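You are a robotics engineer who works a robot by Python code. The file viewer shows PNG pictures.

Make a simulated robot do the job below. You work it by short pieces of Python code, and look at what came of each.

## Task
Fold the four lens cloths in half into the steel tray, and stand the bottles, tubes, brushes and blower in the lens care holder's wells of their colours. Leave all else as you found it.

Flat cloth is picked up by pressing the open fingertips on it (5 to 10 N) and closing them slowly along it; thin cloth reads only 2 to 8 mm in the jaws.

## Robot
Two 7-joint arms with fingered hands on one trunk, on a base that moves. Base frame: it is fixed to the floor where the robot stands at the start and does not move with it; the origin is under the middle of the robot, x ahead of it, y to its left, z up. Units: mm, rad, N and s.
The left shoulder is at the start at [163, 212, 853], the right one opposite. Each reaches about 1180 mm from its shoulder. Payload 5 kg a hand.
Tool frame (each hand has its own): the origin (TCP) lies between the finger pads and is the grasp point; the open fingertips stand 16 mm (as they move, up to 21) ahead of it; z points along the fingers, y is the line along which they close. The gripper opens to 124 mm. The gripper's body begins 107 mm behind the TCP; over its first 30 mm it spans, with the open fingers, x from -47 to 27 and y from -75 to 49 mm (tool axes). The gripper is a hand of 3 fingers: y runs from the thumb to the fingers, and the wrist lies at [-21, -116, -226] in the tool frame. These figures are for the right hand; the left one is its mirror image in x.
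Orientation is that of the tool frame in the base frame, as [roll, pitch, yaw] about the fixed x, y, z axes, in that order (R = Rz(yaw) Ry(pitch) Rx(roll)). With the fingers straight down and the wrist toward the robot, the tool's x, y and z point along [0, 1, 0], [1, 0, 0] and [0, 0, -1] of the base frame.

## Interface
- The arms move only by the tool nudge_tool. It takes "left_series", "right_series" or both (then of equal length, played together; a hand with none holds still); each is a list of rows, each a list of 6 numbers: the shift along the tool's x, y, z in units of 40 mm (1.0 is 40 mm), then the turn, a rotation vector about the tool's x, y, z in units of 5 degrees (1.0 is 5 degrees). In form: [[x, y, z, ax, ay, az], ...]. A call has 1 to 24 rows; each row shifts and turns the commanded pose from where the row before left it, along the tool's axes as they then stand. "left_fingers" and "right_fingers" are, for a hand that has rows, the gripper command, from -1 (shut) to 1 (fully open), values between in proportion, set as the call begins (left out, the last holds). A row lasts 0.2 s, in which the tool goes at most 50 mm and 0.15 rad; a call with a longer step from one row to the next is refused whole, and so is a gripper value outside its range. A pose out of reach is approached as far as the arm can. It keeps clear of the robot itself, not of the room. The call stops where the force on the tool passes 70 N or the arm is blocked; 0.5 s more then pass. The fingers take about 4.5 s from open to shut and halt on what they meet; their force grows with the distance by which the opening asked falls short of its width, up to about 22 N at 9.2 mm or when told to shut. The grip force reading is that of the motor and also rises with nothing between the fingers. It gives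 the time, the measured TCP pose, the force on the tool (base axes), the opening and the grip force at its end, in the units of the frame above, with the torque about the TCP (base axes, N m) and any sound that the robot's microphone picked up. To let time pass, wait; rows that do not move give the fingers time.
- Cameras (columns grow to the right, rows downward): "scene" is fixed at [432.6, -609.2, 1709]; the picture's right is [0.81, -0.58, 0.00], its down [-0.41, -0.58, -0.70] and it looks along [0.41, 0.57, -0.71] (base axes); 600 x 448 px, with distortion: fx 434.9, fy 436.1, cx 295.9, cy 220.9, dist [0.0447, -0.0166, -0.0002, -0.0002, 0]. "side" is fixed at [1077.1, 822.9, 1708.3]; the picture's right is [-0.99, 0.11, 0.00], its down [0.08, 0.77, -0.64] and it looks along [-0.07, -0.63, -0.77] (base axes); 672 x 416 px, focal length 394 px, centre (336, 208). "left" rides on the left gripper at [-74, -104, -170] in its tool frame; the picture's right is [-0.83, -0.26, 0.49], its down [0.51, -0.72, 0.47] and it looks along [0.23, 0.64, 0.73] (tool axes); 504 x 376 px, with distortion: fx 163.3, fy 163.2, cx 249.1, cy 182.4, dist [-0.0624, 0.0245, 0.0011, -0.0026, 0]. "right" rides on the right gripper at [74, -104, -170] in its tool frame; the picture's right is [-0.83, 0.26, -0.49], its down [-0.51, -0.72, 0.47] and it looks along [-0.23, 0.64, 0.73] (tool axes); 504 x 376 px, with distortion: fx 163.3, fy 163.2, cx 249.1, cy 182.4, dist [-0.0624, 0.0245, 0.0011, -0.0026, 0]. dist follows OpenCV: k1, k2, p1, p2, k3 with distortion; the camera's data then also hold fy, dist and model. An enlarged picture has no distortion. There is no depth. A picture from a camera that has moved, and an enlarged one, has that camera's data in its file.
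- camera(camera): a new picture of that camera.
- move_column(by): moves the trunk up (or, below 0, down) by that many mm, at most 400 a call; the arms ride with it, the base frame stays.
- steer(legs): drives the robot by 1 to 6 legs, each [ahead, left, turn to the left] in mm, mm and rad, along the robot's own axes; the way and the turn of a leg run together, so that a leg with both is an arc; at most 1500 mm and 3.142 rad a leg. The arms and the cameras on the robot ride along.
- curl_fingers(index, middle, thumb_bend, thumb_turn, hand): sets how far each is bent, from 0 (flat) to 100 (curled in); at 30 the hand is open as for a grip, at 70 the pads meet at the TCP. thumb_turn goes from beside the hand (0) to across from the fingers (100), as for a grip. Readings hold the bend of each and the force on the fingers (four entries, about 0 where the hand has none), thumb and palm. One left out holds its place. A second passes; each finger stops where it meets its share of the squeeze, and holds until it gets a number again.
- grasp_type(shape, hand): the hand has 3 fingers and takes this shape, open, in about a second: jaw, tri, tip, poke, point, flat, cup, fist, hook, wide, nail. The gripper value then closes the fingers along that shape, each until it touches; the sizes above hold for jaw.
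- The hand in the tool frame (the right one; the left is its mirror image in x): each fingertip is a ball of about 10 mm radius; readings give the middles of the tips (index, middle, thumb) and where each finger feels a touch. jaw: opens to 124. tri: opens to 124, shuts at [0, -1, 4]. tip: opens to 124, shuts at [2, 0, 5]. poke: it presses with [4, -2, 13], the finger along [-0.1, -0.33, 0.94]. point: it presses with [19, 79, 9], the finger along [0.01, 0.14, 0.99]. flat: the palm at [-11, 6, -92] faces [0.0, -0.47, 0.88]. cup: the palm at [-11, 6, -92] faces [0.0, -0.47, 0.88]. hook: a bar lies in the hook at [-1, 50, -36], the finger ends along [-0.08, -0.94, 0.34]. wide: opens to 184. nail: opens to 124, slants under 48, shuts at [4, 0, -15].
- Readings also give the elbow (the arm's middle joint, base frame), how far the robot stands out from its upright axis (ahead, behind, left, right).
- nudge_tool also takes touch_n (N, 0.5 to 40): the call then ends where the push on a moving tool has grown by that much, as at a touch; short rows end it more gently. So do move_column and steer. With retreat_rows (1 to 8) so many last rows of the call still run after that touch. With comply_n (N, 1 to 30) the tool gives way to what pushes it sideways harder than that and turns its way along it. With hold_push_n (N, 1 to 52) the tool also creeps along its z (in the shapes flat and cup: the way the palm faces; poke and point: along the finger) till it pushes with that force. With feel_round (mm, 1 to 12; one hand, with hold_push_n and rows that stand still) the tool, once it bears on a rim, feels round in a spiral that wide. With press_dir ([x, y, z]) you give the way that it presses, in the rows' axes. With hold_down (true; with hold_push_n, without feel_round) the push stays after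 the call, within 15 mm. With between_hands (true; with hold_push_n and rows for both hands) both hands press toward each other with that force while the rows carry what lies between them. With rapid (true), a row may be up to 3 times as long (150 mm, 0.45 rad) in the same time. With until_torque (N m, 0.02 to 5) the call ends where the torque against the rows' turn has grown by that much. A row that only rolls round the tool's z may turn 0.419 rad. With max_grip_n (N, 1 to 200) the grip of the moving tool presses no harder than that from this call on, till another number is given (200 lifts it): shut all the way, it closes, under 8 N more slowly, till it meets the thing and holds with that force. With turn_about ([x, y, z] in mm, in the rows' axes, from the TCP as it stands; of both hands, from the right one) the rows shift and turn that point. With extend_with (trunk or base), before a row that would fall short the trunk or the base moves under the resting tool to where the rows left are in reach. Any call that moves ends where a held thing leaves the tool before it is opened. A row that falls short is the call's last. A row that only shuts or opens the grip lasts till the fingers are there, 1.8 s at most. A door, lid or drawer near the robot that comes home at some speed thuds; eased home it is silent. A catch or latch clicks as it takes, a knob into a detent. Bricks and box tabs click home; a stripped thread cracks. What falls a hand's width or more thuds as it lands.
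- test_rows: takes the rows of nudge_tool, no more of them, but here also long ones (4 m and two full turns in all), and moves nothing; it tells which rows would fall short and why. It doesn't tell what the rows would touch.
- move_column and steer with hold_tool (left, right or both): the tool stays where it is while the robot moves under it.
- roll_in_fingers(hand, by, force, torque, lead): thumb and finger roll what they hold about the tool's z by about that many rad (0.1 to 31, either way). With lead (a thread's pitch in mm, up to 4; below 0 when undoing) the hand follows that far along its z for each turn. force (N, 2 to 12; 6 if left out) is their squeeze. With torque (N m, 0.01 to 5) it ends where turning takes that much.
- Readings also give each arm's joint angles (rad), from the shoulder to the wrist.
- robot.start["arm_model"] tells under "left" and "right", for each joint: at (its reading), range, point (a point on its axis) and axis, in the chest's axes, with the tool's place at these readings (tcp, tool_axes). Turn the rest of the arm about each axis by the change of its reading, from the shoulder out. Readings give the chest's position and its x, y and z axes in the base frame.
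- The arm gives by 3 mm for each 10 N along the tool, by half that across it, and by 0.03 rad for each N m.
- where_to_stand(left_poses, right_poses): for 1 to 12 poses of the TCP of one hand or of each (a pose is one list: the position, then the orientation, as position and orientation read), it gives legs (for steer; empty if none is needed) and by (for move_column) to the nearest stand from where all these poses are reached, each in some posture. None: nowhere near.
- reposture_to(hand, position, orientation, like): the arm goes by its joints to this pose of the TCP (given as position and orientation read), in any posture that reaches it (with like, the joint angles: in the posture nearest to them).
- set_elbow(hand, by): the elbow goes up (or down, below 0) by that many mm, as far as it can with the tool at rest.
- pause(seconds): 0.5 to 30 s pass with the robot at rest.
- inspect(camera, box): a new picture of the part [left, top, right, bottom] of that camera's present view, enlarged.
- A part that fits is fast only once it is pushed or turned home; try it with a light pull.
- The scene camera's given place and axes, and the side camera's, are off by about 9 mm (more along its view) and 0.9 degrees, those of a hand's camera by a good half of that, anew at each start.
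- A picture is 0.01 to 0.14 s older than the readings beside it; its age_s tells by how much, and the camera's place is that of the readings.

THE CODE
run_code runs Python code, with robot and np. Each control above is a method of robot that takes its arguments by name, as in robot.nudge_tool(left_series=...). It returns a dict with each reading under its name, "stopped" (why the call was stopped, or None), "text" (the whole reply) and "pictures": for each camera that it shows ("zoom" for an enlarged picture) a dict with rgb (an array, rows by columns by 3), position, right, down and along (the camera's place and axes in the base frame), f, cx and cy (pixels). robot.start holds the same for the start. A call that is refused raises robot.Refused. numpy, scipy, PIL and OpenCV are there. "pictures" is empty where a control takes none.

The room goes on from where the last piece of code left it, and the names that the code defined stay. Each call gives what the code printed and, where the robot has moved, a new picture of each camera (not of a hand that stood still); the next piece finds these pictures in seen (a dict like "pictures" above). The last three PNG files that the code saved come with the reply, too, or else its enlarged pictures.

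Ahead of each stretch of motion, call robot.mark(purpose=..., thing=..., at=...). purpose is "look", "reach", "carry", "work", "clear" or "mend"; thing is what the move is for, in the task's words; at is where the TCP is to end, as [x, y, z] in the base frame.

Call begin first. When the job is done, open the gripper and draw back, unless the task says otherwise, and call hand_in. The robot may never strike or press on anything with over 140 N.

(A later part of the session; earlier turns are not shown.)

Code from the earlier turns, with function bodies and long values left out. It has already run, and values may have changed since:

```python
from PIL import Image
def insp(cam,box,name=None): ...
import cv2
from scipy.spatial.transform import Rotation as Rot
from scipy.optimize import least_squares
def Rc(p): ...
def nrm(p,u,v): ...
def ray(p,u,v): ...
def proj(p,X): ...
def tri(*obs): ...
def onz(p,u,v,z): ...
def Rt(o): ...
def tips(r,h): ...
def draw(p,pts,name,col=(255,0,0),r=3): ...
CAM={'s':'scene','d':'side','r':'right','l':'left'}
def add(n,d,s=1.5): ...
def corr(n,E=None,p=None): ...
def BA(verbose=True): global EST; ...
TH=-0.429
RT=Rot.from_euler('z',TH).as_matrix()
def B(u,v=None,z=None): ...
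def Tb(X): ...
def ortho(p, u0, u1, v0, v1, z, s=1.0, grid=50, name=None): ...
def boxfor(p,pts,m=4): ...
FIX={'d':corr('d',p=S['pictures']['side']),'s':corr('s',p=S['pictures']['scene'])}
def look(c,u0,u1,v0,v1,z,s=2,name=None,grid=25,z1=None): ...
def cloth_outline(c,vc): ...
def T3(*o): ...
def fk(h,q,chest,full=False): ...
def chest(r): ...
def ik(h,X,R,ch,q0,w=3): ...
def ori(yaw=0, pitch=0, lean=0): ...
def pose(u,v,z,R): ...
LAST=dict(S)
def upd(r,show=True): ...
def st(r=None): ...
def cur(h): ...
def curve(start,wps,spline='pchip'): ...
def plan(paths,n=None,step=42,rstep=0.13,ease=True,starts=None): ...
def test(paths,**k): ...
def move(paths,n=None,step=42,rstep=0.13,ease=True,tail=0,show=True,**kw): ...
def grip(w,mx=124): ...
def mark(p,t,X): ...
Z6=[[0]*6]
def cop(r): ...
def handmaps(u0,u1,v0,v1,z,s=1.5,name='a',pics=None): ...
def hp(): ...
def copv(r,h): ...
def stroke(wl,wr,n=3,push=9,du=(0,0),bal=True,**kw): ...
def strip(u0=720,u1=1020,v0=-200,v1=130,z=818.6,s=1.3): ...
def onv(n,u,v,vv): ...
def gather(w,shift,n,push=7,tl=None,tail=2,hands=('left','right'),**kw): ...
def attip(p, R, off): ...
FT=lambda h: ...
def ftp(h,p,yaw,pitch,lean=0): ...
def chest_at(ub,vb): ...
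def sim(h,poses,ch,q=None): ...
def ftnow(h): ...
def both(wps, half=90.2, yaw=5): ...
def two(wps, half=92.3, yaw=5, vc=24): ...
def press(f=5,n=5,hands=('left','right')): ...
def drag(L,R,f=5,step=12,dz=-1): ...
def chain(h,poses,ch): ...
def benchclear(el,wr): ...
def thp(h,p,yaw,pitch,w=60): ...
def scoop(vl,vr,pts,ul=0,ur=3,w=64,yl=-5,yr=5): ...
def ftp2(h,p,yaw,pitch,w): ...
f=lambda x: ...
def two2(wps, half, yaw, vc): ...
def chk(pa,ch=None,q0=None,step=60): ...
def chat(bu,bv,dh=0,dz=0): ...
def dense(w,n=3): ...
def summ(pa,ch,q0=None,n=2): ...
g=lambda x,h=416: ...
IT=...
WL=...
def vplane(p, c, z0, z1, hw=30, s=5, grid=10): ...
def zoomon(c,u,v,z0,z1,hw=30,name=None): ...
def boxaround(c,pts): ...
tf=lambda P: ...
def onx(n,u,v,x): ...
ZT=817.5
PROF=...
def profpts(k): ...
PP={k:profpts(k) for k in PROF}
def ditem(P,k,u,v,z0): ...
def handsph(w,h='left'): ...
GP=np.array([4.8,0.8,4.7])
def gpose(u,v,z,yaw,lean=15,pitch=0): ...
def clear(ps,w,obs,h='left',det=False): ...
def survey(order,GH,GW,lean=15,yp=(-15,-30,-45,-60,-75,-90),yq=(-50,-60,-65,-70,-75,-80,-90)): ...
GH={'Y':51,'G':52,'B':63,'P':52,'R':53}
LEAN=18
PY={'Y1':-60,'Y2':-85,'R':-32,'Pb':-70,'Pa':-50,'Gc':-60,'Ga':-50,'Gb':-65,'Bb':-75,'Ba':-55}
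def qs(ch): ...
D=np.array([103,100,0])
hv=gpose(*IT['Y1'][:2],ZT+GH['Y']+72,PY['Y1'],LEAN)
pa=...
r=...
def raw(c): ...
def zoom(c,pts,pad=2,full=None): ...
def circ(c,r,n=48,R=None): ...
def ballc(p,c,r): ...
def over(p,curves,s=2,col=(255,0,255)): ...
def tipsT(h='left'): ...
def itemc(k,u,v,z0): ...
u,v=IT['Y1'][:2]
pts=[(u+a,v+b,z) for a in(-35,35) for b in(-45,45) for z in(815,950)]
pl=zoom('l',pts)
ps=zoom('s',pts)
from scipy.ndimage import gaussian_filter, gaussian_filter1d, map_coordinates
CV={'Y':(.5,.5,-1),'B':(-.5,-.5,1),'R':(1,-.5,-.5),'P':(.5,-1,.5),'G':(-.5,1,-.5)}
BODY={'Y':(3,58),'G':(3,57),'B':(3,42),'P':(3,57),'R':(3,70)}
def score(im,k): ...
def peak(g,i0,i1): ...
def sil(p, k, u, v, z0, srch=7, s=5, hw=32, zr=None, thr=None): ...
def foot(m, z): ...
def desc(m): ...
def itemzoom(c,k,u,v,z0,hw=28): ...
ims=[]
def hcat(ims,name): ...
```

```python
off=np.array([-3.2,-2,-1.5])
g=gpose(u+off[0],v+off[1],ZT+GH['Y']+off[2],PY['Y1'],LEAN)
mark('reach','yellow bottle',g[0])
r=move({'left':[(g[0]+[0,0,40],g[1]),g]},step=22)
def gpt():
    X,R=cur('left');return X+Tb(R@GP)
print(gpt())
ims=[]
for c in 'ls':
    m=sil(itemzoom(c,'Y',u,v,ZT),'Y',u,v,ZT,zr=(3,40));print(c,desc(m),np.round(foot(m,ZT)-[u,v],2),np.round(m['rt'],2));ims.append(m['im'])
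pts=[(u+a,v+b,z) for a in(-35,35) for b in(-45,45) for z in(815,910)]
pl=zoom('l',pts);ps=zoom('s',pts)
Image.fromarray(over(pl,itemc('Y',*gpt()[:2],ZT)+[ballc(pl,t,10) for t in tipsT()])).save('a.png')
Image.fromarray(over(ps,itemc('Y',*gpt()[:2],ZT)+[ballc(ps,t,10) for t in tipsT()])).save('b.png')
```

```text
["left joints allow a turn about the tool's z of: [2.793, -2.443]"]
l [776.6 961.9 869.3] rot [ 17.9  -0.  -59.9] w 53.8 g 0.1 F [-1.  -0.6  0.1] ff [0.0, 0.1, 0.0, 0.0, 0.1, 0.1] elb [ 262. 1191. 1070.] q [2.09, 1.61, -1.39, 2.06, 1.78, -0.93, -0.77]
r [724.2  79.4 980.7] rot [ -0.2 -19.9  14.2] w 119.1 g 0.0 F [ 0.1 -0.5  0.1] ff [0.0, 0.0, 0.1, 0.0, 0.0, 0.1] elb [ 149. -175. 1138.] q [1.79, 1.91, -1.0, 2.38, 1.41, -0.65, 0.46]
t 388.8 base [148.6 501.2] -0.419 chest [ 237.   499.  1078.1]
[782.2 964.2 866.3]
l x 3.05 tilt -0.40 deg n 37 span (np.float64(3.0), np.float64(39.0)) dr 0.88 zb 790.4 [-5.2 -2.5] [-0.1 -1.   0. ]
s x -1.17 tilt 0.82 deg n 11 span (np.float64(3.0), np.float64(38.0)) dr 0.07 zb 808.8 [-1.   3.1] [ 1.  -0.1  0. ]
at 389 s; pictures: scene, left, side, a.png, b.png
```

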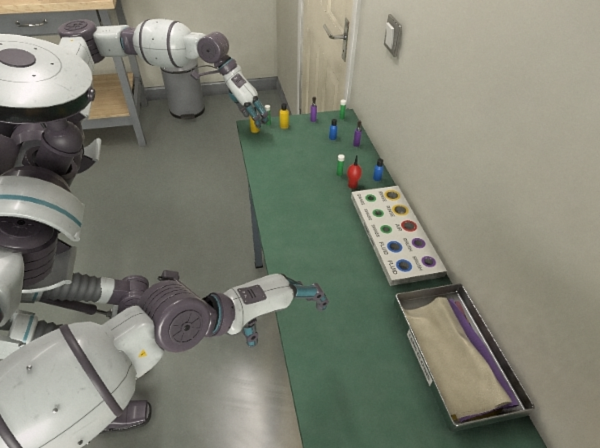

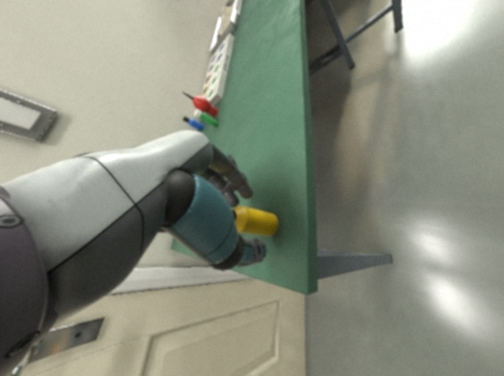

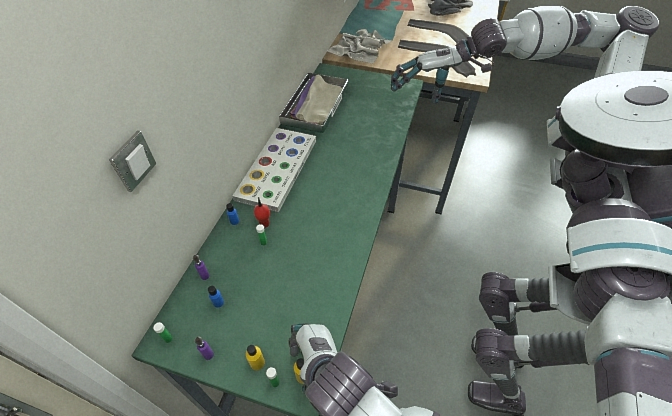

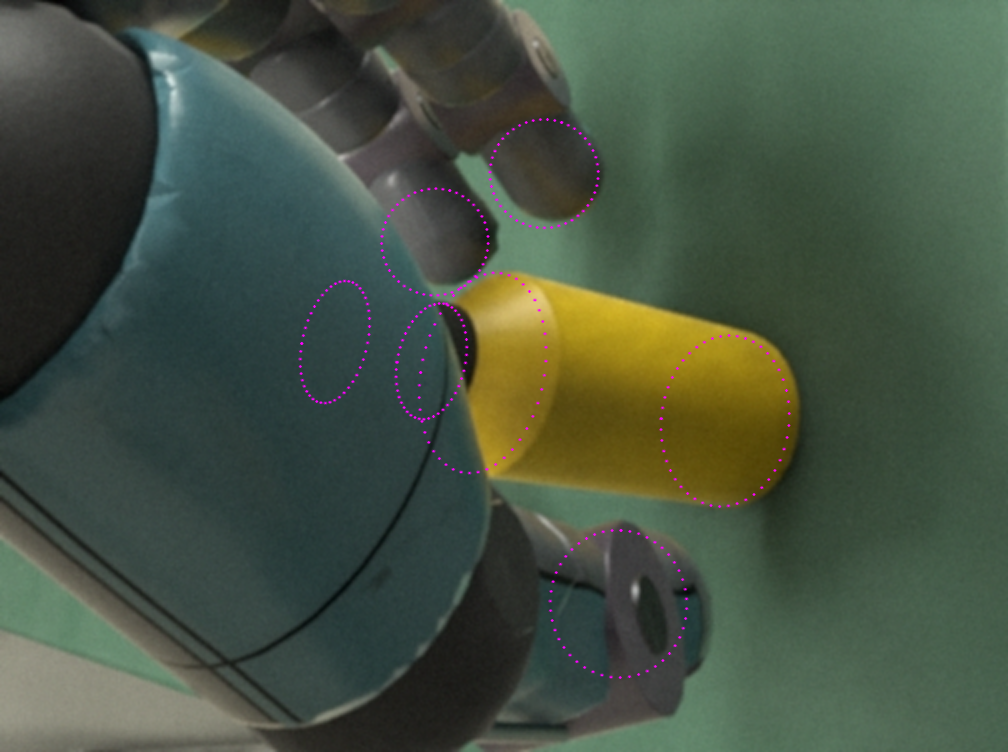

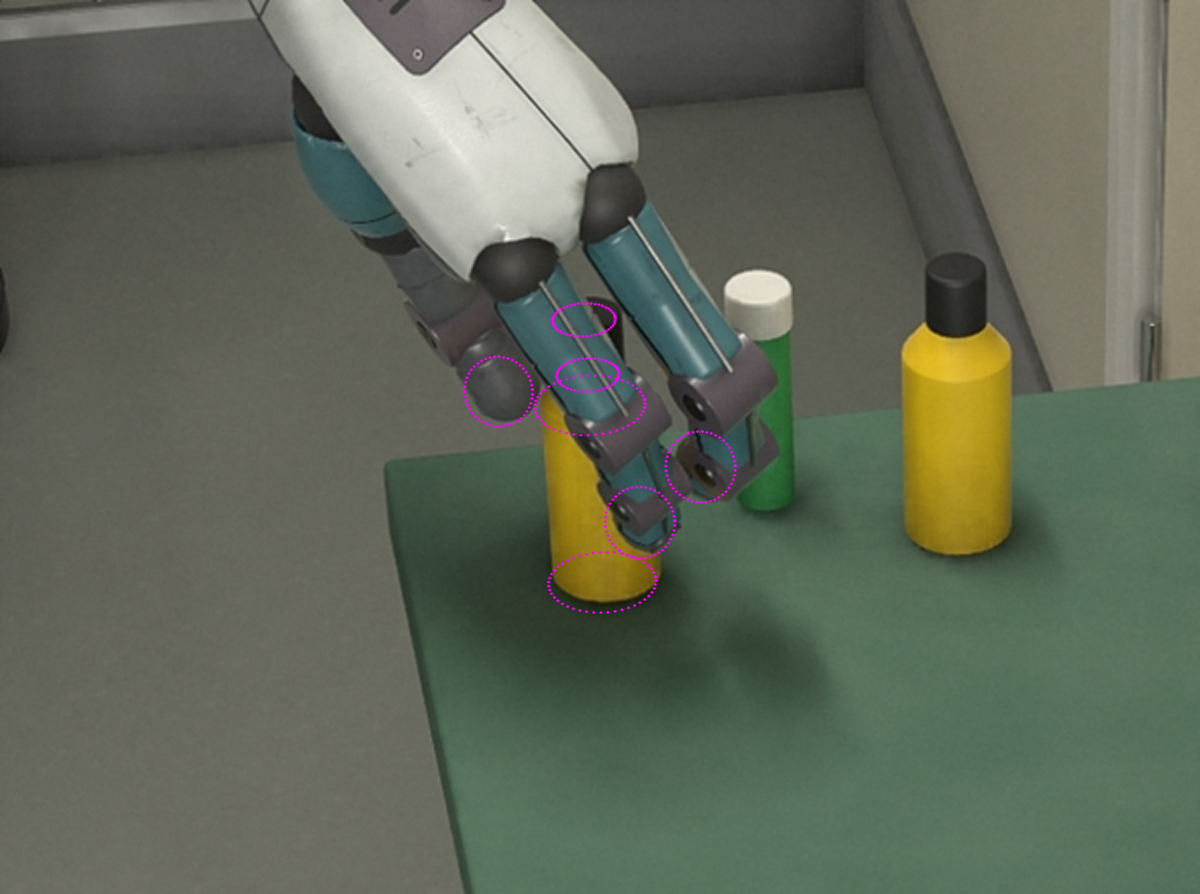

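```python
r=upd(robot.nudge_tool(left_series=Z6*6,left_fingers=-1,max_grip_n=12))
print(LAST['left_fingertips'],LAST.get('left_touch'),LAST['left_bend'])
print(gpt())
for c in 'ls':
    m=sil(itemzoom(c,'Y',u,v,ZT),'Y',u,v,ZT,zr=(3,40));print(c,desc(m),np.round(foot(m,ZT)-[u,v],2),np.round(m['rt'],2));ims.append(m['im'])
pl=zoom('l',pts);ps=zoom('s',pts)
Image.fromarray(over(pl,itemc('Y',*gpt()[:2],ZT)+[ballc(pl,t,10) for t in tipsT()])).save('a.png')
Image.fromarray(over(ps,itemc('Y',*gpt()[:2],ZT)+[ballc(ps,t,10) for t in tipsT()])).save('b.png')
```

```text
["left joints allow a turn about the tool's z of: [2.793, -2.443]"]
l [776.4 962.2 869.7] rot [ 17.9  -0.  -59.9] w 22.8 g 8.7 F [-1.3 -0.5  0.3] ff [4.2, 3.8, 0.0, 0.0, 7.9, 0.0] elb [ 261. 1190. 1070.] q [2.09, 1.61, -1.39, 2.06, 1.78, -0.93, -0.77]
r [724.1  79.5 980.7] rot [ -0.2 -19.9  14.2] w 119.1 g 0.2 F [ 0.1 -0.5  0. ] ff [0.0, 0.0, 0.0, 0.1, 0.0, 0.0] elb [ 149. -175. 1138.] q [1.79, 1.91, -1.0, 2.38, 1.41, -0.65, 0.46]
t 391.5 base [148.6 501.2] -0.419 chest [ 237.   499.  1078.1]
[[-8.9, 19.5, 5.1], [16.4, 22.0, 4.4], [-0.2, -22.8, 4.7]] [[-4.9, 13.6, 5.8], [11.8, 15.0, 4.1], [0.7, -15.2, 3.8]] [63.0, 62.0, 62.0, 100.0]
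[782.  964.5 866.7]
l x 5.36 tilt -1.06 deg n 7 span (np.float64(8.0), np.float64(39.0)) dr -1.40 zb 790.3 [-5.6 -5. ] [-0.1 -1.   0. ]
s x -1.12 tilt 0.40 deg n 32 span (np.float64(3.0), np.float64(34.0)) dr -0.12 zb 808.9 [-0.9  3.2] [ 1.  -0.1  0. ]
at 392 s; pictures: scene, left, side, a.png, b.png
```

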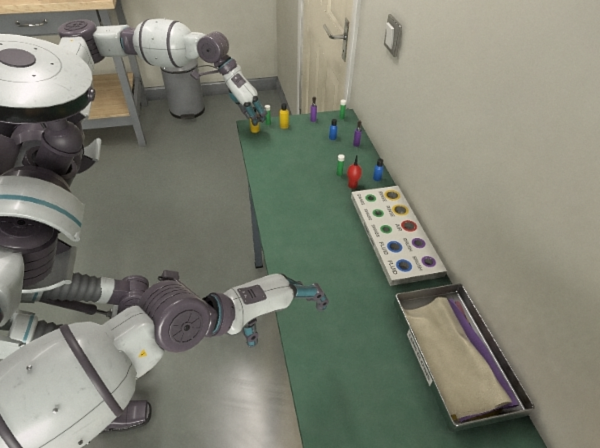

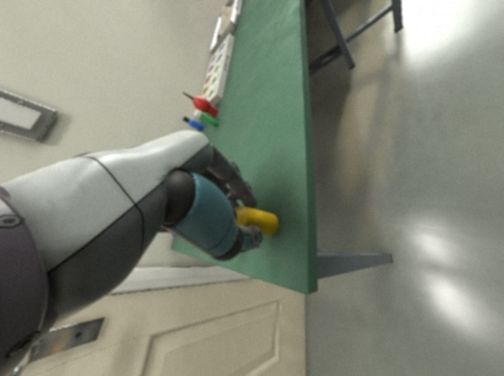

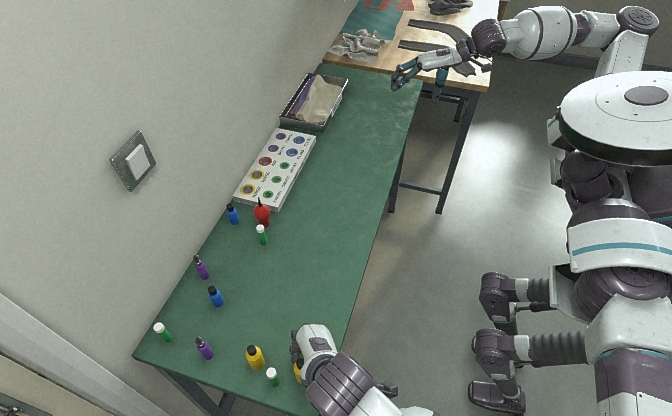

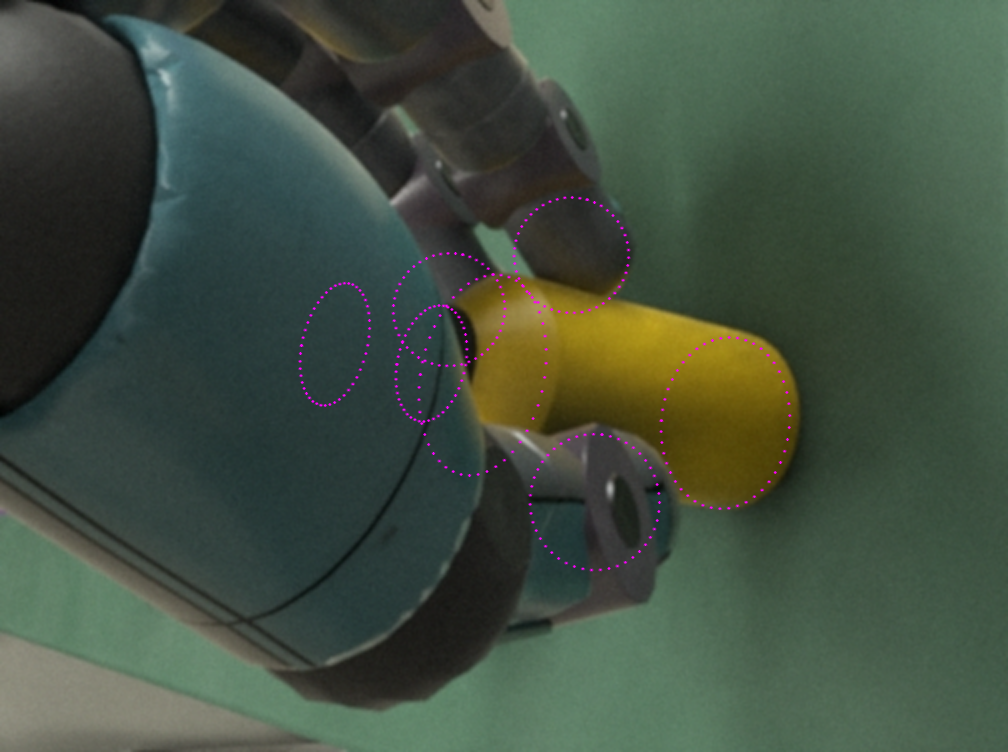

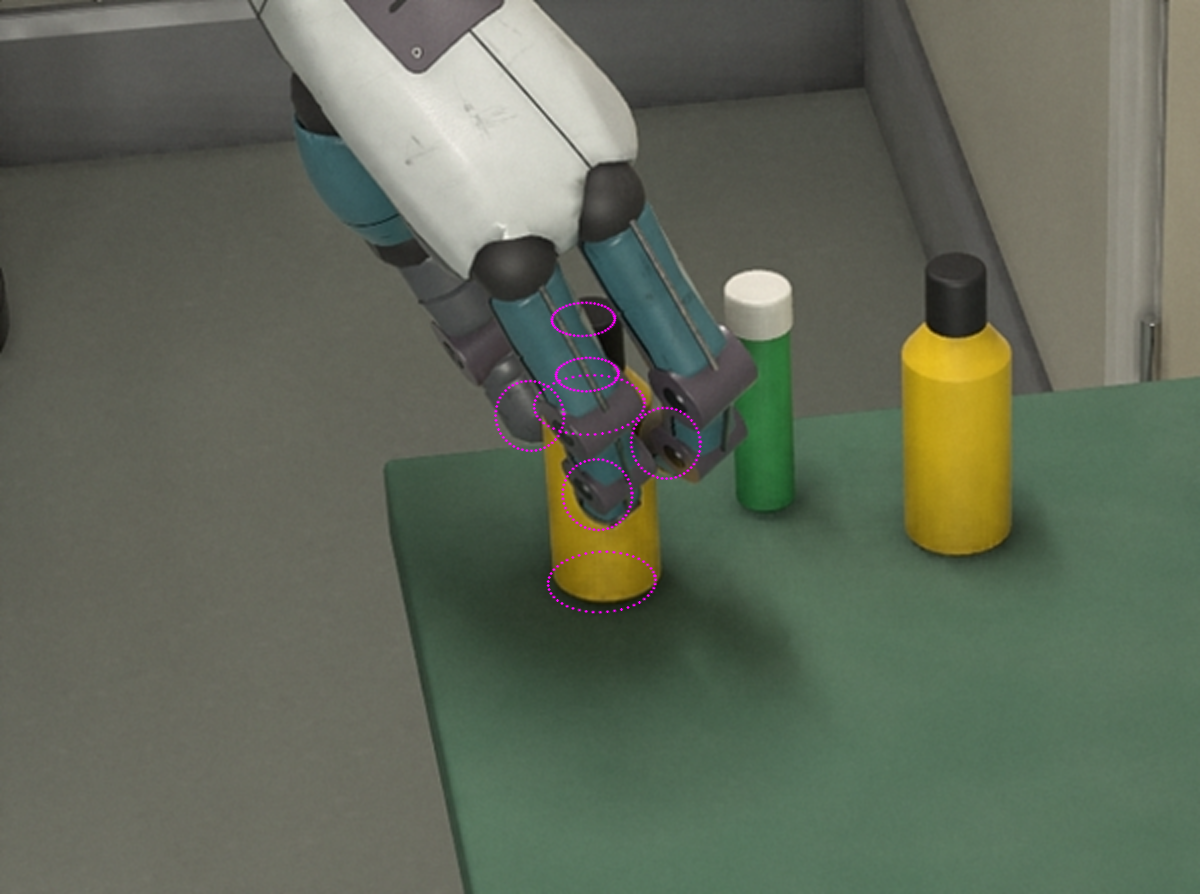

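```python
WD={'Y':34,'G':20,'B':28,'P':24,'R':31}
def edgefind(p,S,P,N,rng):
    # P: 3D points (table), N: 3D outward directions; returns offset (mm along N) of the steepest fall, and its strength
    t=np.arange(-rng-.6,rng+.61,.1);Q=proj(p,(P[:,None]+N[:,None]*t[None,:,None]).reshape(-1,3)@RT.T).reshape(len(P),len(t),2)
    V=map_coordinates(S,[Q[...,1],Q[...,0]],order=3,mode='nearest');G=-np.gradient(gaussian_filter1d(V,1.5,axis=1),axis=1)*10
    H,W=S.shape;ins=(Q[...,0].min(1)>1)&(Q[...,0].max(1)<W-2)&(Q[...,1].min(1)>1)&(Q[...,1].max(1)<H-2)
    o=np.array([peak(g,6,len(t)-7) for g in G]);d=t[0]+o[:,0]*.1
    sc=np.linalg.norm(Q[:,-1]-Q[:,0],axis=1)/(t[-1]-t[0])
    return d,np.where(ins&(np.abs(d)<rng-.05),o[:,1]/sc,0),sc
def ringfit(p,wl,c0=None,rng0=4):
    k=wl[0];S=gaussian_filter(score(p['rgb'],k),.7);c=np.array(WL[wl] if c0 is None else c0,float);r=WD[k]/2+6
    t=np.radians(np.arange(0,360,4));N=np.c_[np.cos(t),np.sin(t),0*t]
    for rng in(rng0,2,1,.8):
        d,g,sc=edgefind(p,S,np.r_[c,841]+N*r,N,rng);ok=g>.4*np.percentile(g,90)
        s=least_squares(lambda x:np.r_[(N[ok,:2]@x[:2]+x[2]-d[ok]),(r+x[2]-WD[k]/2-6)*1.5],np.zeros(3),loss='cauchy',f_scale=.25*max(rng/1.5,1))
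        c+=s.x[:2];r+=s.x[2]
    ok2=np.abs(s.fun[:-1])<.4
    return c,r,(np.r_[c,841]+N*r)[ok][ok2],np.std(s.fun[:-1][ok2])
def shifted(p,d): 
    q=dict(p);q['position']=np.array(p['position'])+B(d[0],d[1],d[2] if len(d)>2 else 0);return q
def contour(p,k,x,dr=0):
    F=x[:3];a=np.array([x[3],x[4],1.]);a/=np.linalg.norm(a);c=Tb(p['position'])-F;c-=a*(c@a);D=np.linalg.norm(c);c/=D;b=np.cross(a,c)
    r=PROF[k][0][1];top={'Y':50,'G':54,'B':42,'P':54,'R':21}[k];th=np.arccos(r/D);P=[];N=[]
    for s in(1,-1):
        n=np.cos(th)*c+s*np.sin(th)*b
        for z in np.arange(2,top,1.): P.append(F+a*z+n*(r+dr));N.append(n)
    for t in np.linspace(-th,th,41):
        n=np.cos(t)*c+np.sin(t)*b;P.append(F+a*.35+n*(r+dr-.15));N.append(n)
    return np.array(P),np.array(N)
def itemfit(views,k,x0,sig=(5,5,5,.06,.06),rngs=(3,2,1.2,.8,.8)):
    x=np.r_[x0,np.zeros(len(views))].astype(float);Ss=[gaussian_filter(score(p['rgb'],k),.7) for p in views];x0=np.array(x0,float)
    for rng in rngs:
        E=[]
        for j,(p,S) in enumerate(zip(views,Ss)):
            P,N=contour(p,k,x,x[5+j]);d,g,sc=edgefind(p,S,P,N,rng);ok=g>.3*np.percentile(g,90)
            q=proj(p,(P+N*d[:,None])@RT.T)
            # image normal of the outline
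            q0=proj(p,P@RT.T);tg=np.gradient(q0,axis=0);n2=len(P)-41
            for i in(n2//2-1,n2-1): tg[i]=tg[i-1]
            for i in(n2//2,n2): tg[i]=tg[i+1]
            nn=np.c_[tg[:,1],-tg[:,0]];nn/=np.linalg.norm(nn,axis=1)[:,None]
            E.append((ok,q,nn,p['f']/np.linalg.norm(Tb(p['position'])-x[:3])))
        def f(y):
            o=[]
            for j,(p,(ok,q,nn,s)) in enumerate(zip(views,E)):
                o.append((((proj(p,contour(p,k,y,y[5+j])[0]@RT.T)-q)*nn).sum(1)/s)[ok])
            return np.concatenate(o+[(y[:5]-x0)/np.array(sig)*.2,y[5:]*1.5])
        s=least_squares(f,x,loss='cauchy',f_scale=.2*max(rng/1.2,1),x_scale=np.r_[1,1,1,.02,.02,np.ones(len(views))]);x=s.x
    ims=[];i=0;info=[]
    for j,(p,(ok,q,nn,sc)) in enumerate(zip(views,E)):
        res=s.fun[i:i+ok.sum()];i+=ok.sum();good=np.abs(res)<.35;P=contour(p,k,x,x[5+j])[0]
        im=over(p,[P[ok][good]],2);q=(proj(p,P@RT.T)*2).astype(int);lo=np.maximum(q.min(0)-110,0);hi=q.max(0)+110
        ims.append((im,lo,hi));info.append('%d/%.2f'%(good.sum(),np.std(res[good])))
    return x,ims,info
RS={}
for wl in WL:
    p=zoom('s',[(WL[wl][0]+a,WL[wl][1]+b,841) for a in(-30,30) for b in(-30,30)]);c,rr,pts,sd=ringfit(p,wl);RS[wl]=c-WL[wl]
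    print(wl,np.round(RS[wl],2),'r %.2f n %d sd %.2f'%(rr,len(pts),sd))
pl=itemzoom('l','Y',u,v,ZT)
x,ims,info=itemfit([pl],'Y',[780,963.8,ZT,0,0],sig=(5,5,.01,.01,.01));print(np.round(x,3),info)
Image.fromarray(ims[0][0]).save('a.png')
X,R=cur('left');FT_={'Y1':R.T@B(x[:3]-X)};print(FT_)
```

```text
G1 [-0.3  0.3] r 15.97 n 90 sd 0.05
G2 [-0.3  0.4] r 16.02 n 90 sd 0.06
G3 [0.2 0.4] r 16.01 n 90 sd 0.05
B1 [-0.1  0.5] r 20.07 n 90 sd 0.05
B2 [0.5 0.7] r 20.06 n 90 sd 0.05
Y1 [-0.2  0.4] r 23.05 n 90 sd 0.06
Y2 [0.  0.7] r 23.01 n 90 sd 0.06
R [0.3 0.3] r 21.54 n 90 sd 0.05
P1 [0.2 0.7] r 18.02 n 90 sd 0.05
P2 [0.4 0.5] r 18.00 n 90 sd 0.05
[779.6 964.1 817.5   0.    0.    0.3] ['98/0.06']
{'Y1': array([-12.5,  -0.1,  50.8])}
at 392 s; pictures: a.png
```

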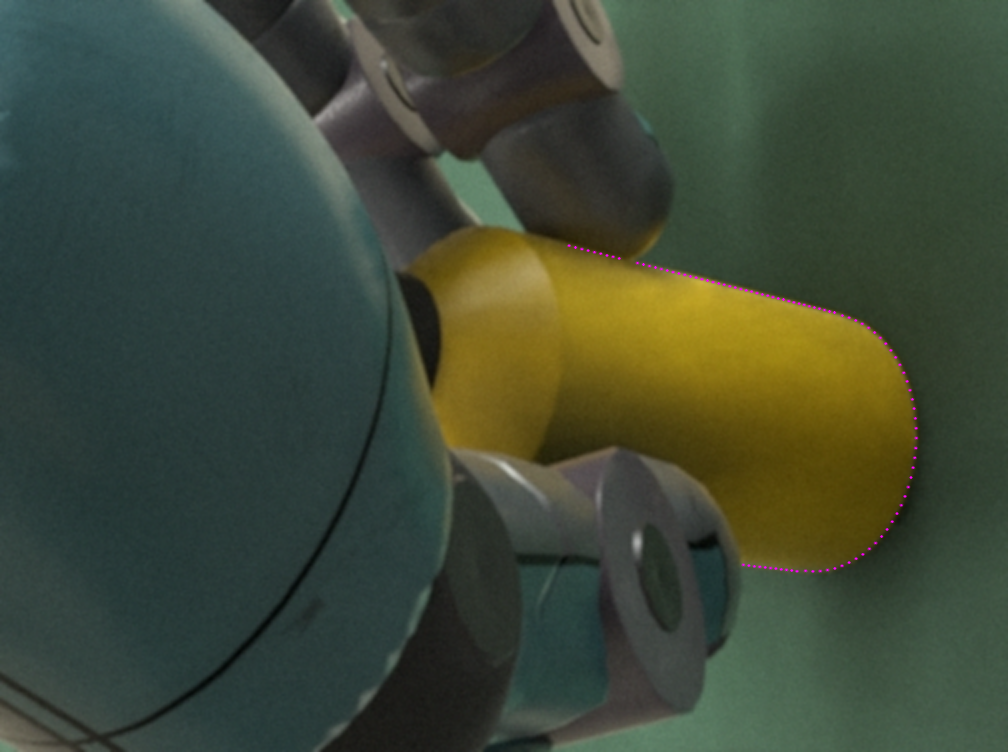

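```python
OB={n:(n[0],p[0],p[1],ZT) for n,p in IT.items()}
def fpose(F,Ft,yaw,lean=None):
    R=ori(yaw,0,LEAN if lean is None else lean);return (np.array(F,float)-Tb(R@Ft),R)
def pathclear(pa,w,obs,held=None,skip=(0,0),**k):
    plan(pa,step=12);PS=plan.poses['left'];best=(1e9,);bi=(1e9,)
    for i,ps in enumerate(PS):
        c,n=clear(ps,w,obs)
        if c<best[0]: best=(c,n,np.round(ps[0]).tolist())
        if held:
            kk,Ft=held;F=ps[0]+Tb(ps[1]@Ft);z,r=PP[kk];P=F+np.c_[0*z,0*z,z][::6]
            for n,(k2,u2,v2,z0) in obs.items():
                zz,rr=PP[k2];rho=np.hypot(F[0]-u2,F[1]-v2)
                c=np.min(np.hypot(np.maximum(rho-rr[None]-r[::6,None],0),P[:,2:3]-z0-zz[None]))
                if c<bi[0]: bi=(round(c),n,np.round(F).tolist())
    print('hand',best,'held',bi if held else '')
OB.pop('Y1');Ft=FT_['Y1'];F0=X+Tb(R@Ft)
W=np.array(WL['Y1'])+[-4,0]
pa={'left':[fpose(F0+[0,-2,30],Ft,-60),fpose((860,800,905),Ft,-63),fpose((990,545,905),Ft,-70),fpose((W[0]-22,W[1]-3,880),Ft,-72),fpose((W[0],W[1],848),Ft,-72)]}
pathclear(pa,24,OB,('Y',Ft));test(pa,step=40)
```

```text
hand (15, 'wall', [1125.0, 516.0, 900.0]) held (41, 'Ga', [780.0, 964.0, 818.0])
19 rows: every row is in reach
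left fingertips at the last pose, as now bent (base frame): [[1227.0, -18.0, 893.0], [1251.0, -23.0, 901.0], [1240.0, 24.0, 897.0]]
at 392 s; pictures: scene, side
```

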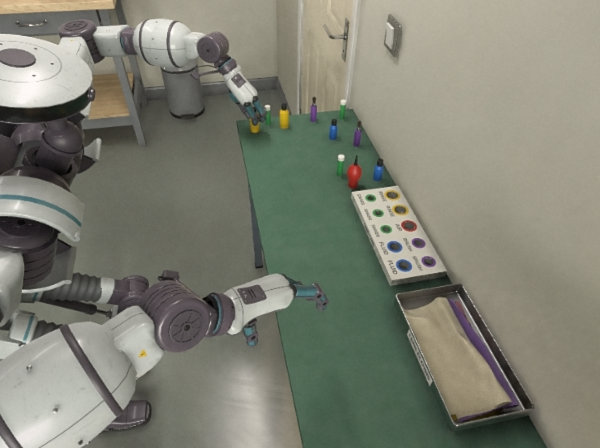

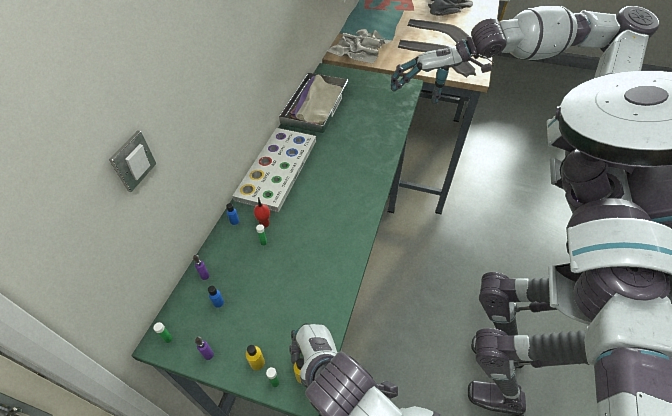

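```python
mark('carry','yellow bottle',pa['left'][-1][0]-[0,0,27])
r=move(pa,step=36)
def hover(k,wl,Ft,cams='ls',show=True):
    X,R=cur('left');F=X+Tb(R@Ft);w=WL[wl];views=[];rp=[]
    for c in cams:
        p=zoom(c,[(w[0]+a,w[1]+b,z) for a in(-28,28) for b in(-28,28) for z in(838,F[2]+45)])
        cc,rr,pts,sd=ringfit(p,wl,c0=np.array(w)+(TOFF if c=='l' else RS[wl] if c=='s' else 0),rng0=4 if c=='l' else 1.5)
        d=cc-w;print(c,'ring',np.round(d,2),'r %.2f n %d sd %.2f'%(rr,len(pts),sd))
        if c=='s' and np.linalg.norm(d-RS[wl])<.6: d=RS[wl]
        if c=='l': dl=d
        views.append(shifted(p,-d));rp.append(pts-np.r_[d,0])
    x,ims,info=itemfit(views,k,[F[0]-dl[0],F[1]-dl[1],F[2],0,0])
    out=[]
    for (im,lo,hi),p,pts in zip(ims,views,rp):
        for a,b in (proj(p,pts@RT.T)+.5)*2-.5: cv2.circle(im,(int(round(a)),int(round(b))),1,(0,255,255),-1)
        out.append(cv2.resize(im,None,fx=.8,fy=.8,interpolation=cv2.INTER_AREA))
    hcat(out,'a')
    e=x[:2]-w;print('foot-well',np.round(e,2),'z %.1f'%x[2],'tilt deg',np.round(np.degrees(x[3:5]),2),'dr',np.round(x[5:],2),info,'| predicted',np.round(F[:2]-dl-w,2),'%.1f'%F[2])
    return x,F,dl
TOFF=np.array([-4.,0])
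x,F,dl=hover('Y','Y1',Ft)
```

```text
["left joints allow a turn about the tool's z of: [1.047, -3.491]"]
l [1124.5  515.2  900.3] rot [ 18.   -0.1 -72. ] w 23.4 g 12.0 F [-1.3 -0.6 -0.3] ff [5.9, 5.6, 0.0, 0.0, 11.2, 0.0] elb [ 699.  884. 1060.] q [2.19, 0.43, -1.39, 1.2, 1.58, -1.01, -0.63]
r [724.2  79.4 980.9] rot [ -0.2 -19.9  14.2] w 119.1 g 0.1 F [ 0.2 -0.8  0.1] ff [0.0, 0.1, 0.0, 0.0, 0.0, 0.0] elb [ 149. -175. 1137.] q [1.79, 1.91, -0.99, 2.38, 1.41, -0.65, 0.46]
t 396.2 base [148.6 501.2] -0.419 chest [ 237.1  499.  1077.4]
l ring [-8.3  4.4] r 22.96 n 66 sd 0.05
s ring [-0.2  0.3] r 23.10 n 66 sd 0.09
foot-well [ 3.6 -4.4] z 850.0 tilt deg [-0.2  0.1] dr [ 0.1 -0. ] ['84/0.09', '95/0.10'] | predicted [ 4.2 -4.9] 848.1
at 396 s; pictures: scene, left, side, a.png
```

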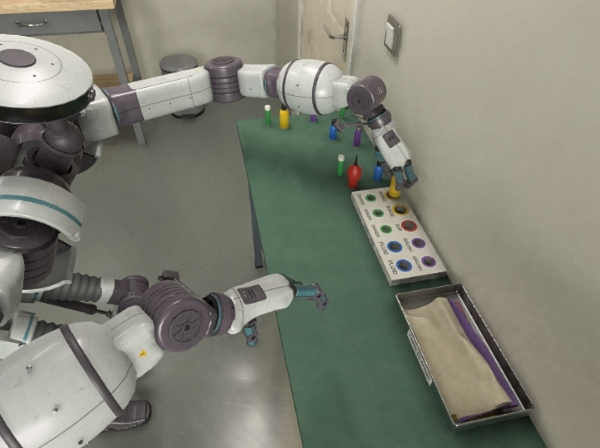

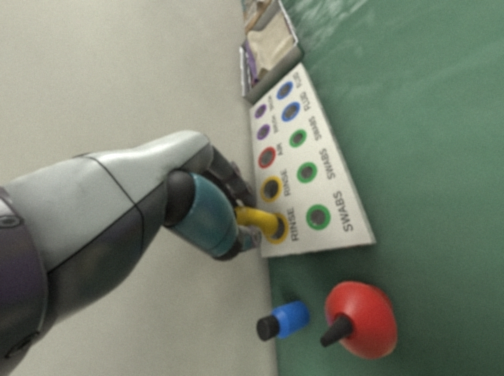

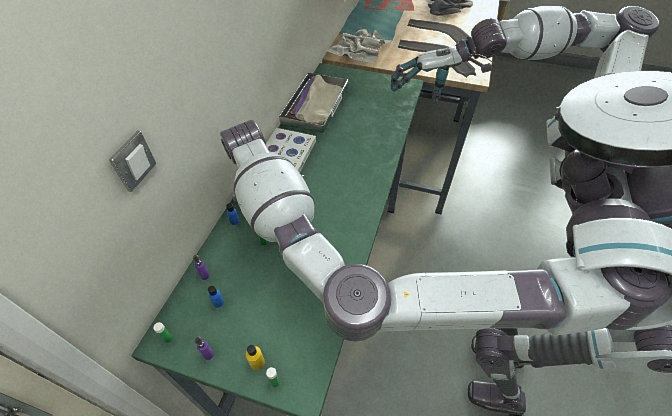

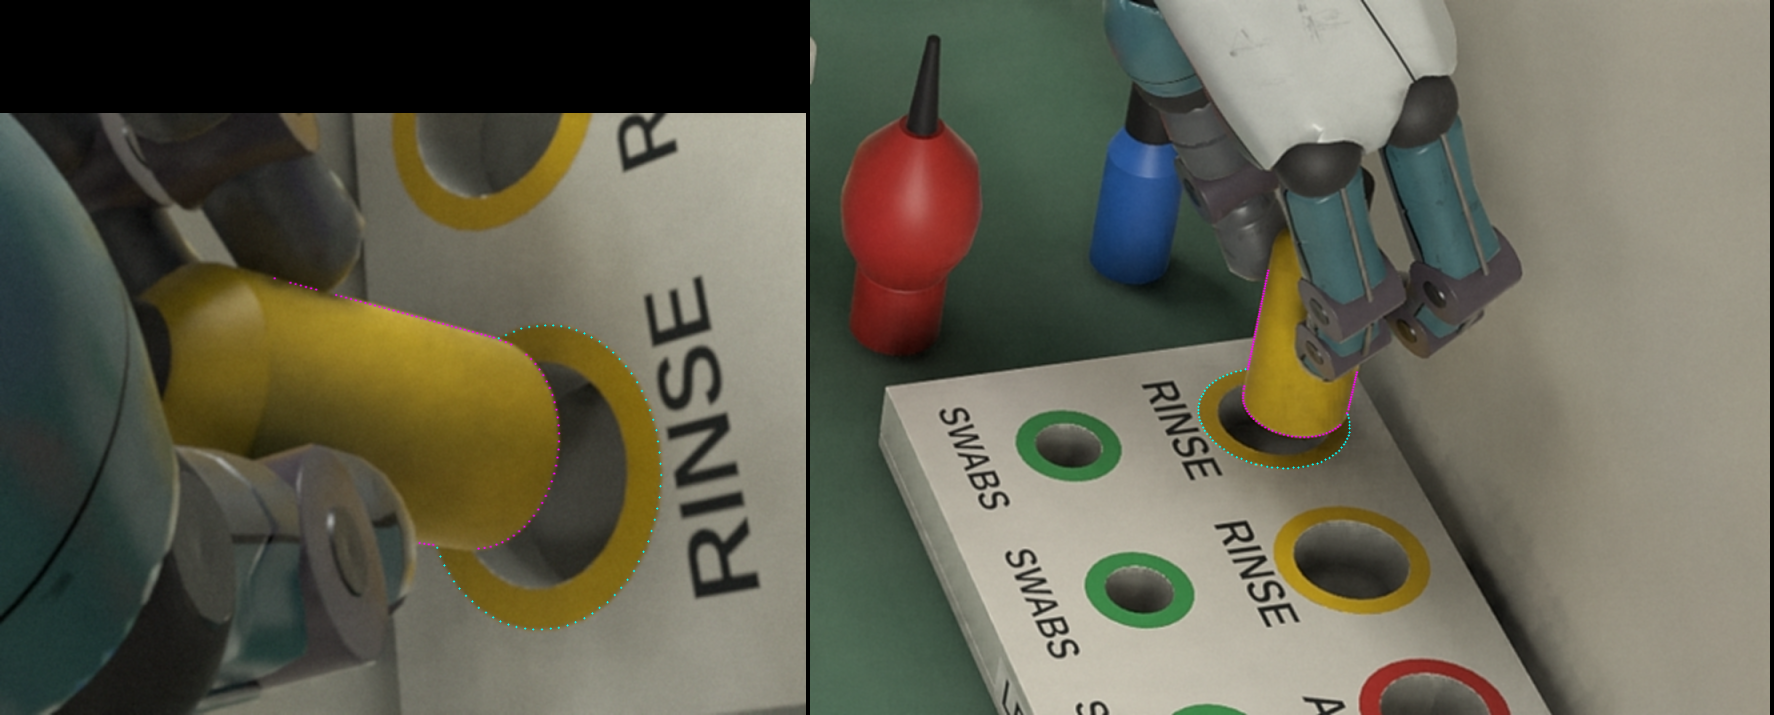

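```python
def shift(steps,**kw):
    # rows of table-frame shifts, from the commanded pose
    R=cur('left')[1];rows=[list(R.T@B(np.array(s,float))/40)+[0,0,0] for s in steps]
    return upd(robot.nudge_tool(left_series=rows,**kw),False)
def sl(r=None):
    X,R=cur('left');print('L',np.round(X,1),'w',LAST['left_width'],'F',np.round(Tb(LAST['left_wrist_force']),1),'ff',LAST['left_finger forces'],'| stopped:',(r or {}).get('stopped'),[l for l in (r or {}).get('text','').split('\n') if 'sound' in l or 'heard' in l or 'microphone' in l])
e=x[:2]-WL['Y1'];dz=844-x[2];X0=cur('left')[0]
r=shift([[-e[0]*.6,-e[1]*.6,dz*.5],[-e[0]*.4,-e[1]*.4,dz*.5]]);sl(r);print('moved',np.round(cur('left')[0]-X0,2))
TOFF=dl;x,F,dl=hover('Y','Y1',Ft)
```

```text
L [1121.1  519.6  894.5] w 23.4 F [-1.1 -0.6 -0.6] ff [5.9, 5.6, 0.0, 0.0, 11.2, 0.1] | stopped: None []
moved [-3.3  4.4 -5.8]
l ring [-8.1  4.4] r 22.97 n 62 sd 0.06
s ring [-0.2  0.5] r 23.07 n 68 sd 0.09
foot-well [-0.   0.2] z 844.1 tilt deg [-0.3  0.2] dr [0.1 0. ] ['84/0.10', '87/0.08'] | predicted [ 0.7 -0.5] 842.3
at 397 s; pictures: scene, left, side, a.png
```

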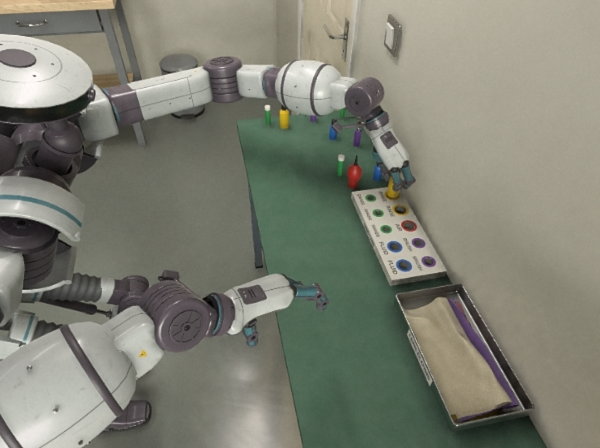

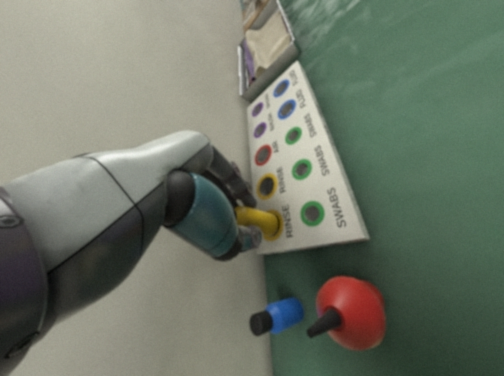

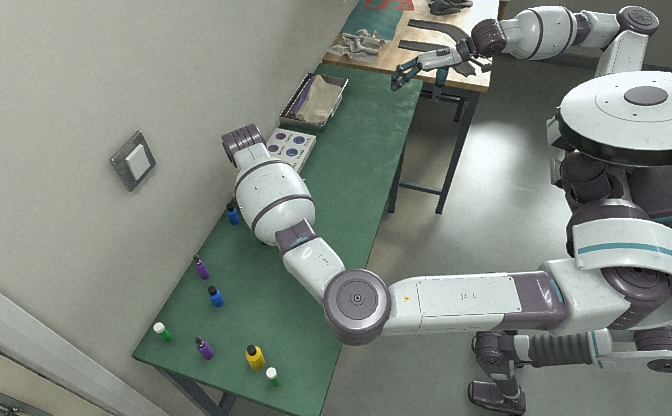

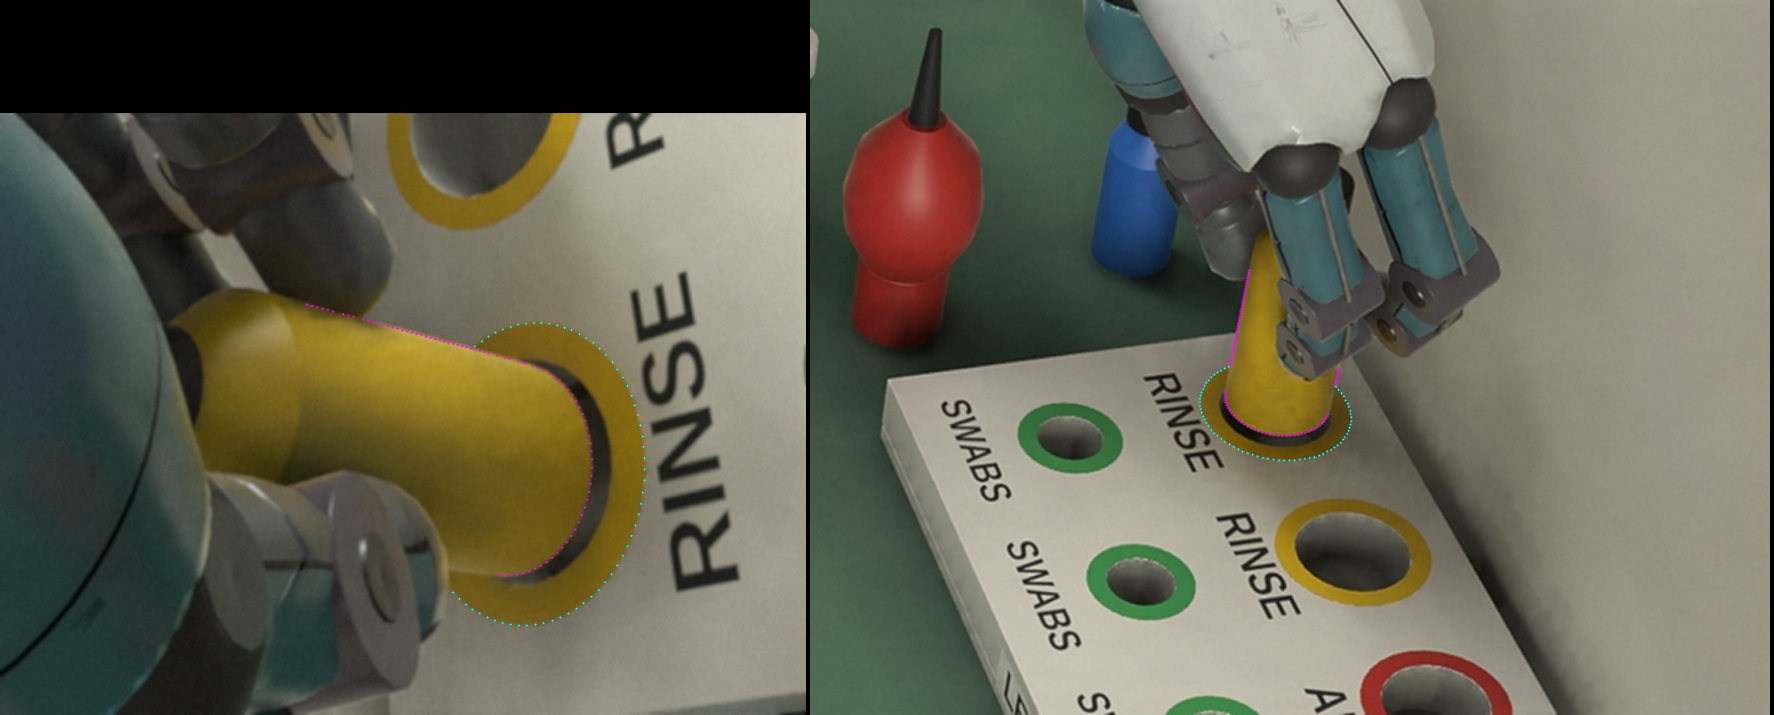

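```python
X0=cur('left')[0]
r=shift([[0,0,-4]]*5+[[0,0,-2]]*4,touch_n=2.5);sl(r);print('moved',np.round(cur('left')[0]-X0,2),'foot z',x[2]+cur('left')[0][2]-X0[2])
print(r['text'][:600])
Image.fromarray(zoom('s',[(1132+a,517+b,z) for a in(-40,40) for b in(-40,40) for z in(838,930)])['rgb']).save('a.png')
```

```text
L [1120.7  519.9  874.3] w 23.6 F [-0.8 -0.4  0.5] ff [6.1, 5.6, 0.0, 0.1, 11.5, 0.0] | stopped: stopped in row 8 (left hand): the force on the tool changed by as much as was asked; the commanded pose now lies on the row's line, as far along as the tool got []
moved [ -0.4   0.2 -20.2] foot z 823.8885500600351
t: 399.2
left_position: [1235.4, 6.6, 874.3]
left_orientation: [3.14, -0.314, -0.114]
left_wrist_force: [-0.9, 0.0, 0.5]
left_torque: [0.0, -0.14, 0.07]
left_width: 23.6
left_grasp_force: 11.9
left_shape: jaw
left_bend: [63.0, 62.0, 62.0, 100.0]
left_finger forces: [6.1, 5.6, 0.0, 0.1, 11.5, 0.0]
left_fingertips: [[-8.9, 19.5, 5.1], [15.1, 22.1, 5.3], [0.3, -22.0, 2.9]]
left_touch: [[-5.1, 13.7, 6.0], [11.7, 15.1, 3.7], [1.5, -14.6, 4.6]]
left_joint angles: [2.159, 0.449, -1.393, 1.23, 1.552, -0.988, -0.623]
left_elbow: [1003.0, 520.9, 1044.1]
right_position: [691.5, -228.6, 980.7]
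right_orien
at 399 s; pictures: scene, left, side, a.png
```

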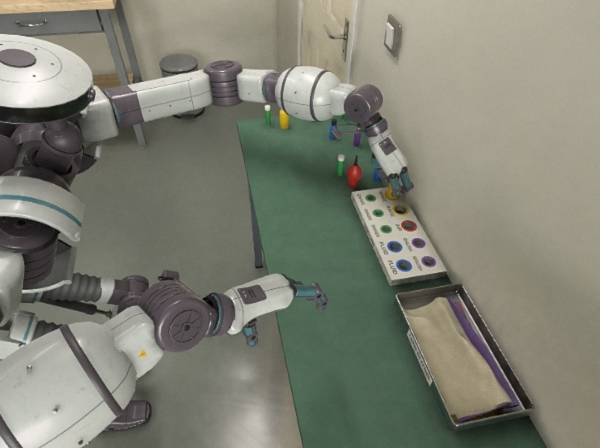

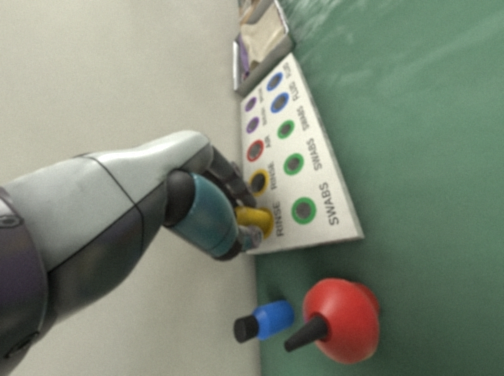

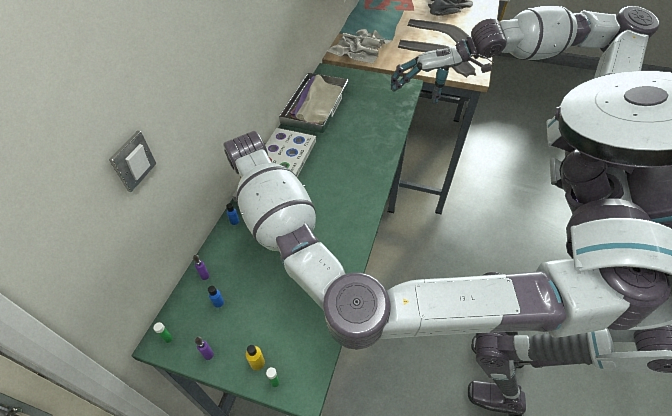

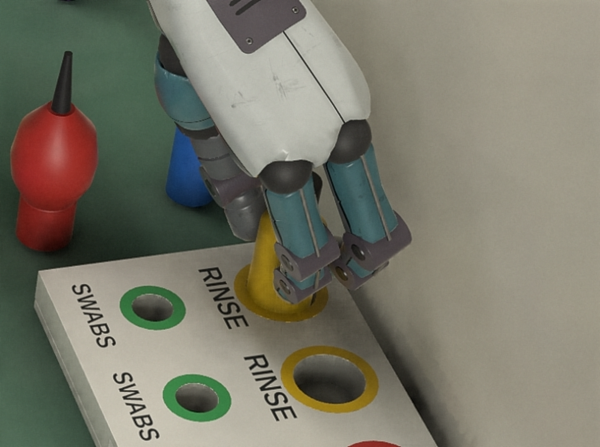

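```python
ZF=823.7
OB['wY1']=('Y',*WL['Y1'],ZF)
def toMap(ps,off): return (np.array(ps[0])-np.r_[off,0][:3],ps[1])
OFFS=[((785,966),(-5.5,-2.2)),((1132,517),(-7.6,3.9))]
def offat(u,v):
    w=np.array([1/(np.hypot(u-a,v-b)**2+40**2) for (a,b),_ in OFFS]);return (np.array([o for _,o in OFFS])*w[:,None]).sum(0)/w.sum()
def rowclear(rows,w0,w1,obs,held=None):
    X,R=cur('left');X=np.array(X);best=[];hb=(1e9,)
    for i,row in enumerate(rows):
        for sub in range(4):
            X=X+Tb(R@(np.array(row[:3])*10));R=R@Rot.from_rotvec(np.array(row[3:])*np.radians(5)/4).as_matrix()
            t=(i+(sub+1)/4)*.2+.25;w=w0+np.clip(w1-w0,-27.5*t,27.5*t);o=offat(*X[:2])
            c,n=clear(toMap((X,R),o),w,obs);best.append((c,n,i))
            if held:
                kk,Ft=held;F=X+Tb(R@Ft)-np.r_[o,0];z,r=PP[kk];P=F+np.c_[0*z,0*z,z][::4]
                for n,(k2,u2,v2,z0) in obs.items():
                    zz,rr=PP[k2];rho=np.hypot(F[0]-u2,F[1]-v2)
                    c=np.min(np.hypot(np.maximum(rho-rr[None]-r[::4,None],0),P[:,2:3]-z0-zz[None]))
                    if c<hb[0]: hb=(round(c),n,i)
    d={}
    for c,n,i in best:
        if c<30 and c<d.get(n,(99,))[0]: d[n]=(c,i)
    print(len(rows),'rows; hand',d,'held',hb if held else '')
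    return d
def nextrows(n,via,rise=62,still=2,step=42,gh=None):
    k=n[0];X,R=cur('left');o=offat(*IT[n][:2]);gh=gh or GH[k]
    g=gpose(IT[n][0]+o[0],IT[n][1]+o[1],ZT+gh-.5,PY[n],LEAN);top=ZT+PROF[k][-1][0]
    y0=st_yaw(R);up=top+22-(ZT+gh)
    wp=[(X+[0,0,rise*.5],R),(X+[-3,0,rise],R)]
    for i,p in enumerate(via): wp.append((p,ori(y0+(PY[n]-y0)*(i+1)/(len(via)+1),0,LEAN)))
    wp+=[(g[0]+[-3,-3,up+12],g[1]),(g[0]+[0,0,up*.55],g[1]),g]
    rows=Z6*still+plan({'left':wp},step=step)['left_series']
    return rows,g
def st_yaw(R):
    y=Tb(R[:,1]);return np.degrees(np.arctan2(y[1],y[0]))
def run(rows,**kw):
    assert len(rows)<=24
    r=upd(robot.nudge_tool(left_series=rows,**kw),False);sl(r);return r
rows,g=nextrows('Y2',[(1060,560,985),(930,830,985)])
rowclear(rows,24,54,OB);print(robot.test_rows(left_series=rows)['text'].split('\n')[0])
```

```text
20 rows; hand {'wY1': (1, 0), 'wall': (8, 2), 'Y2': (10, 18)} held 
every row is in reach
at 399 s; pictures: scene, side
```

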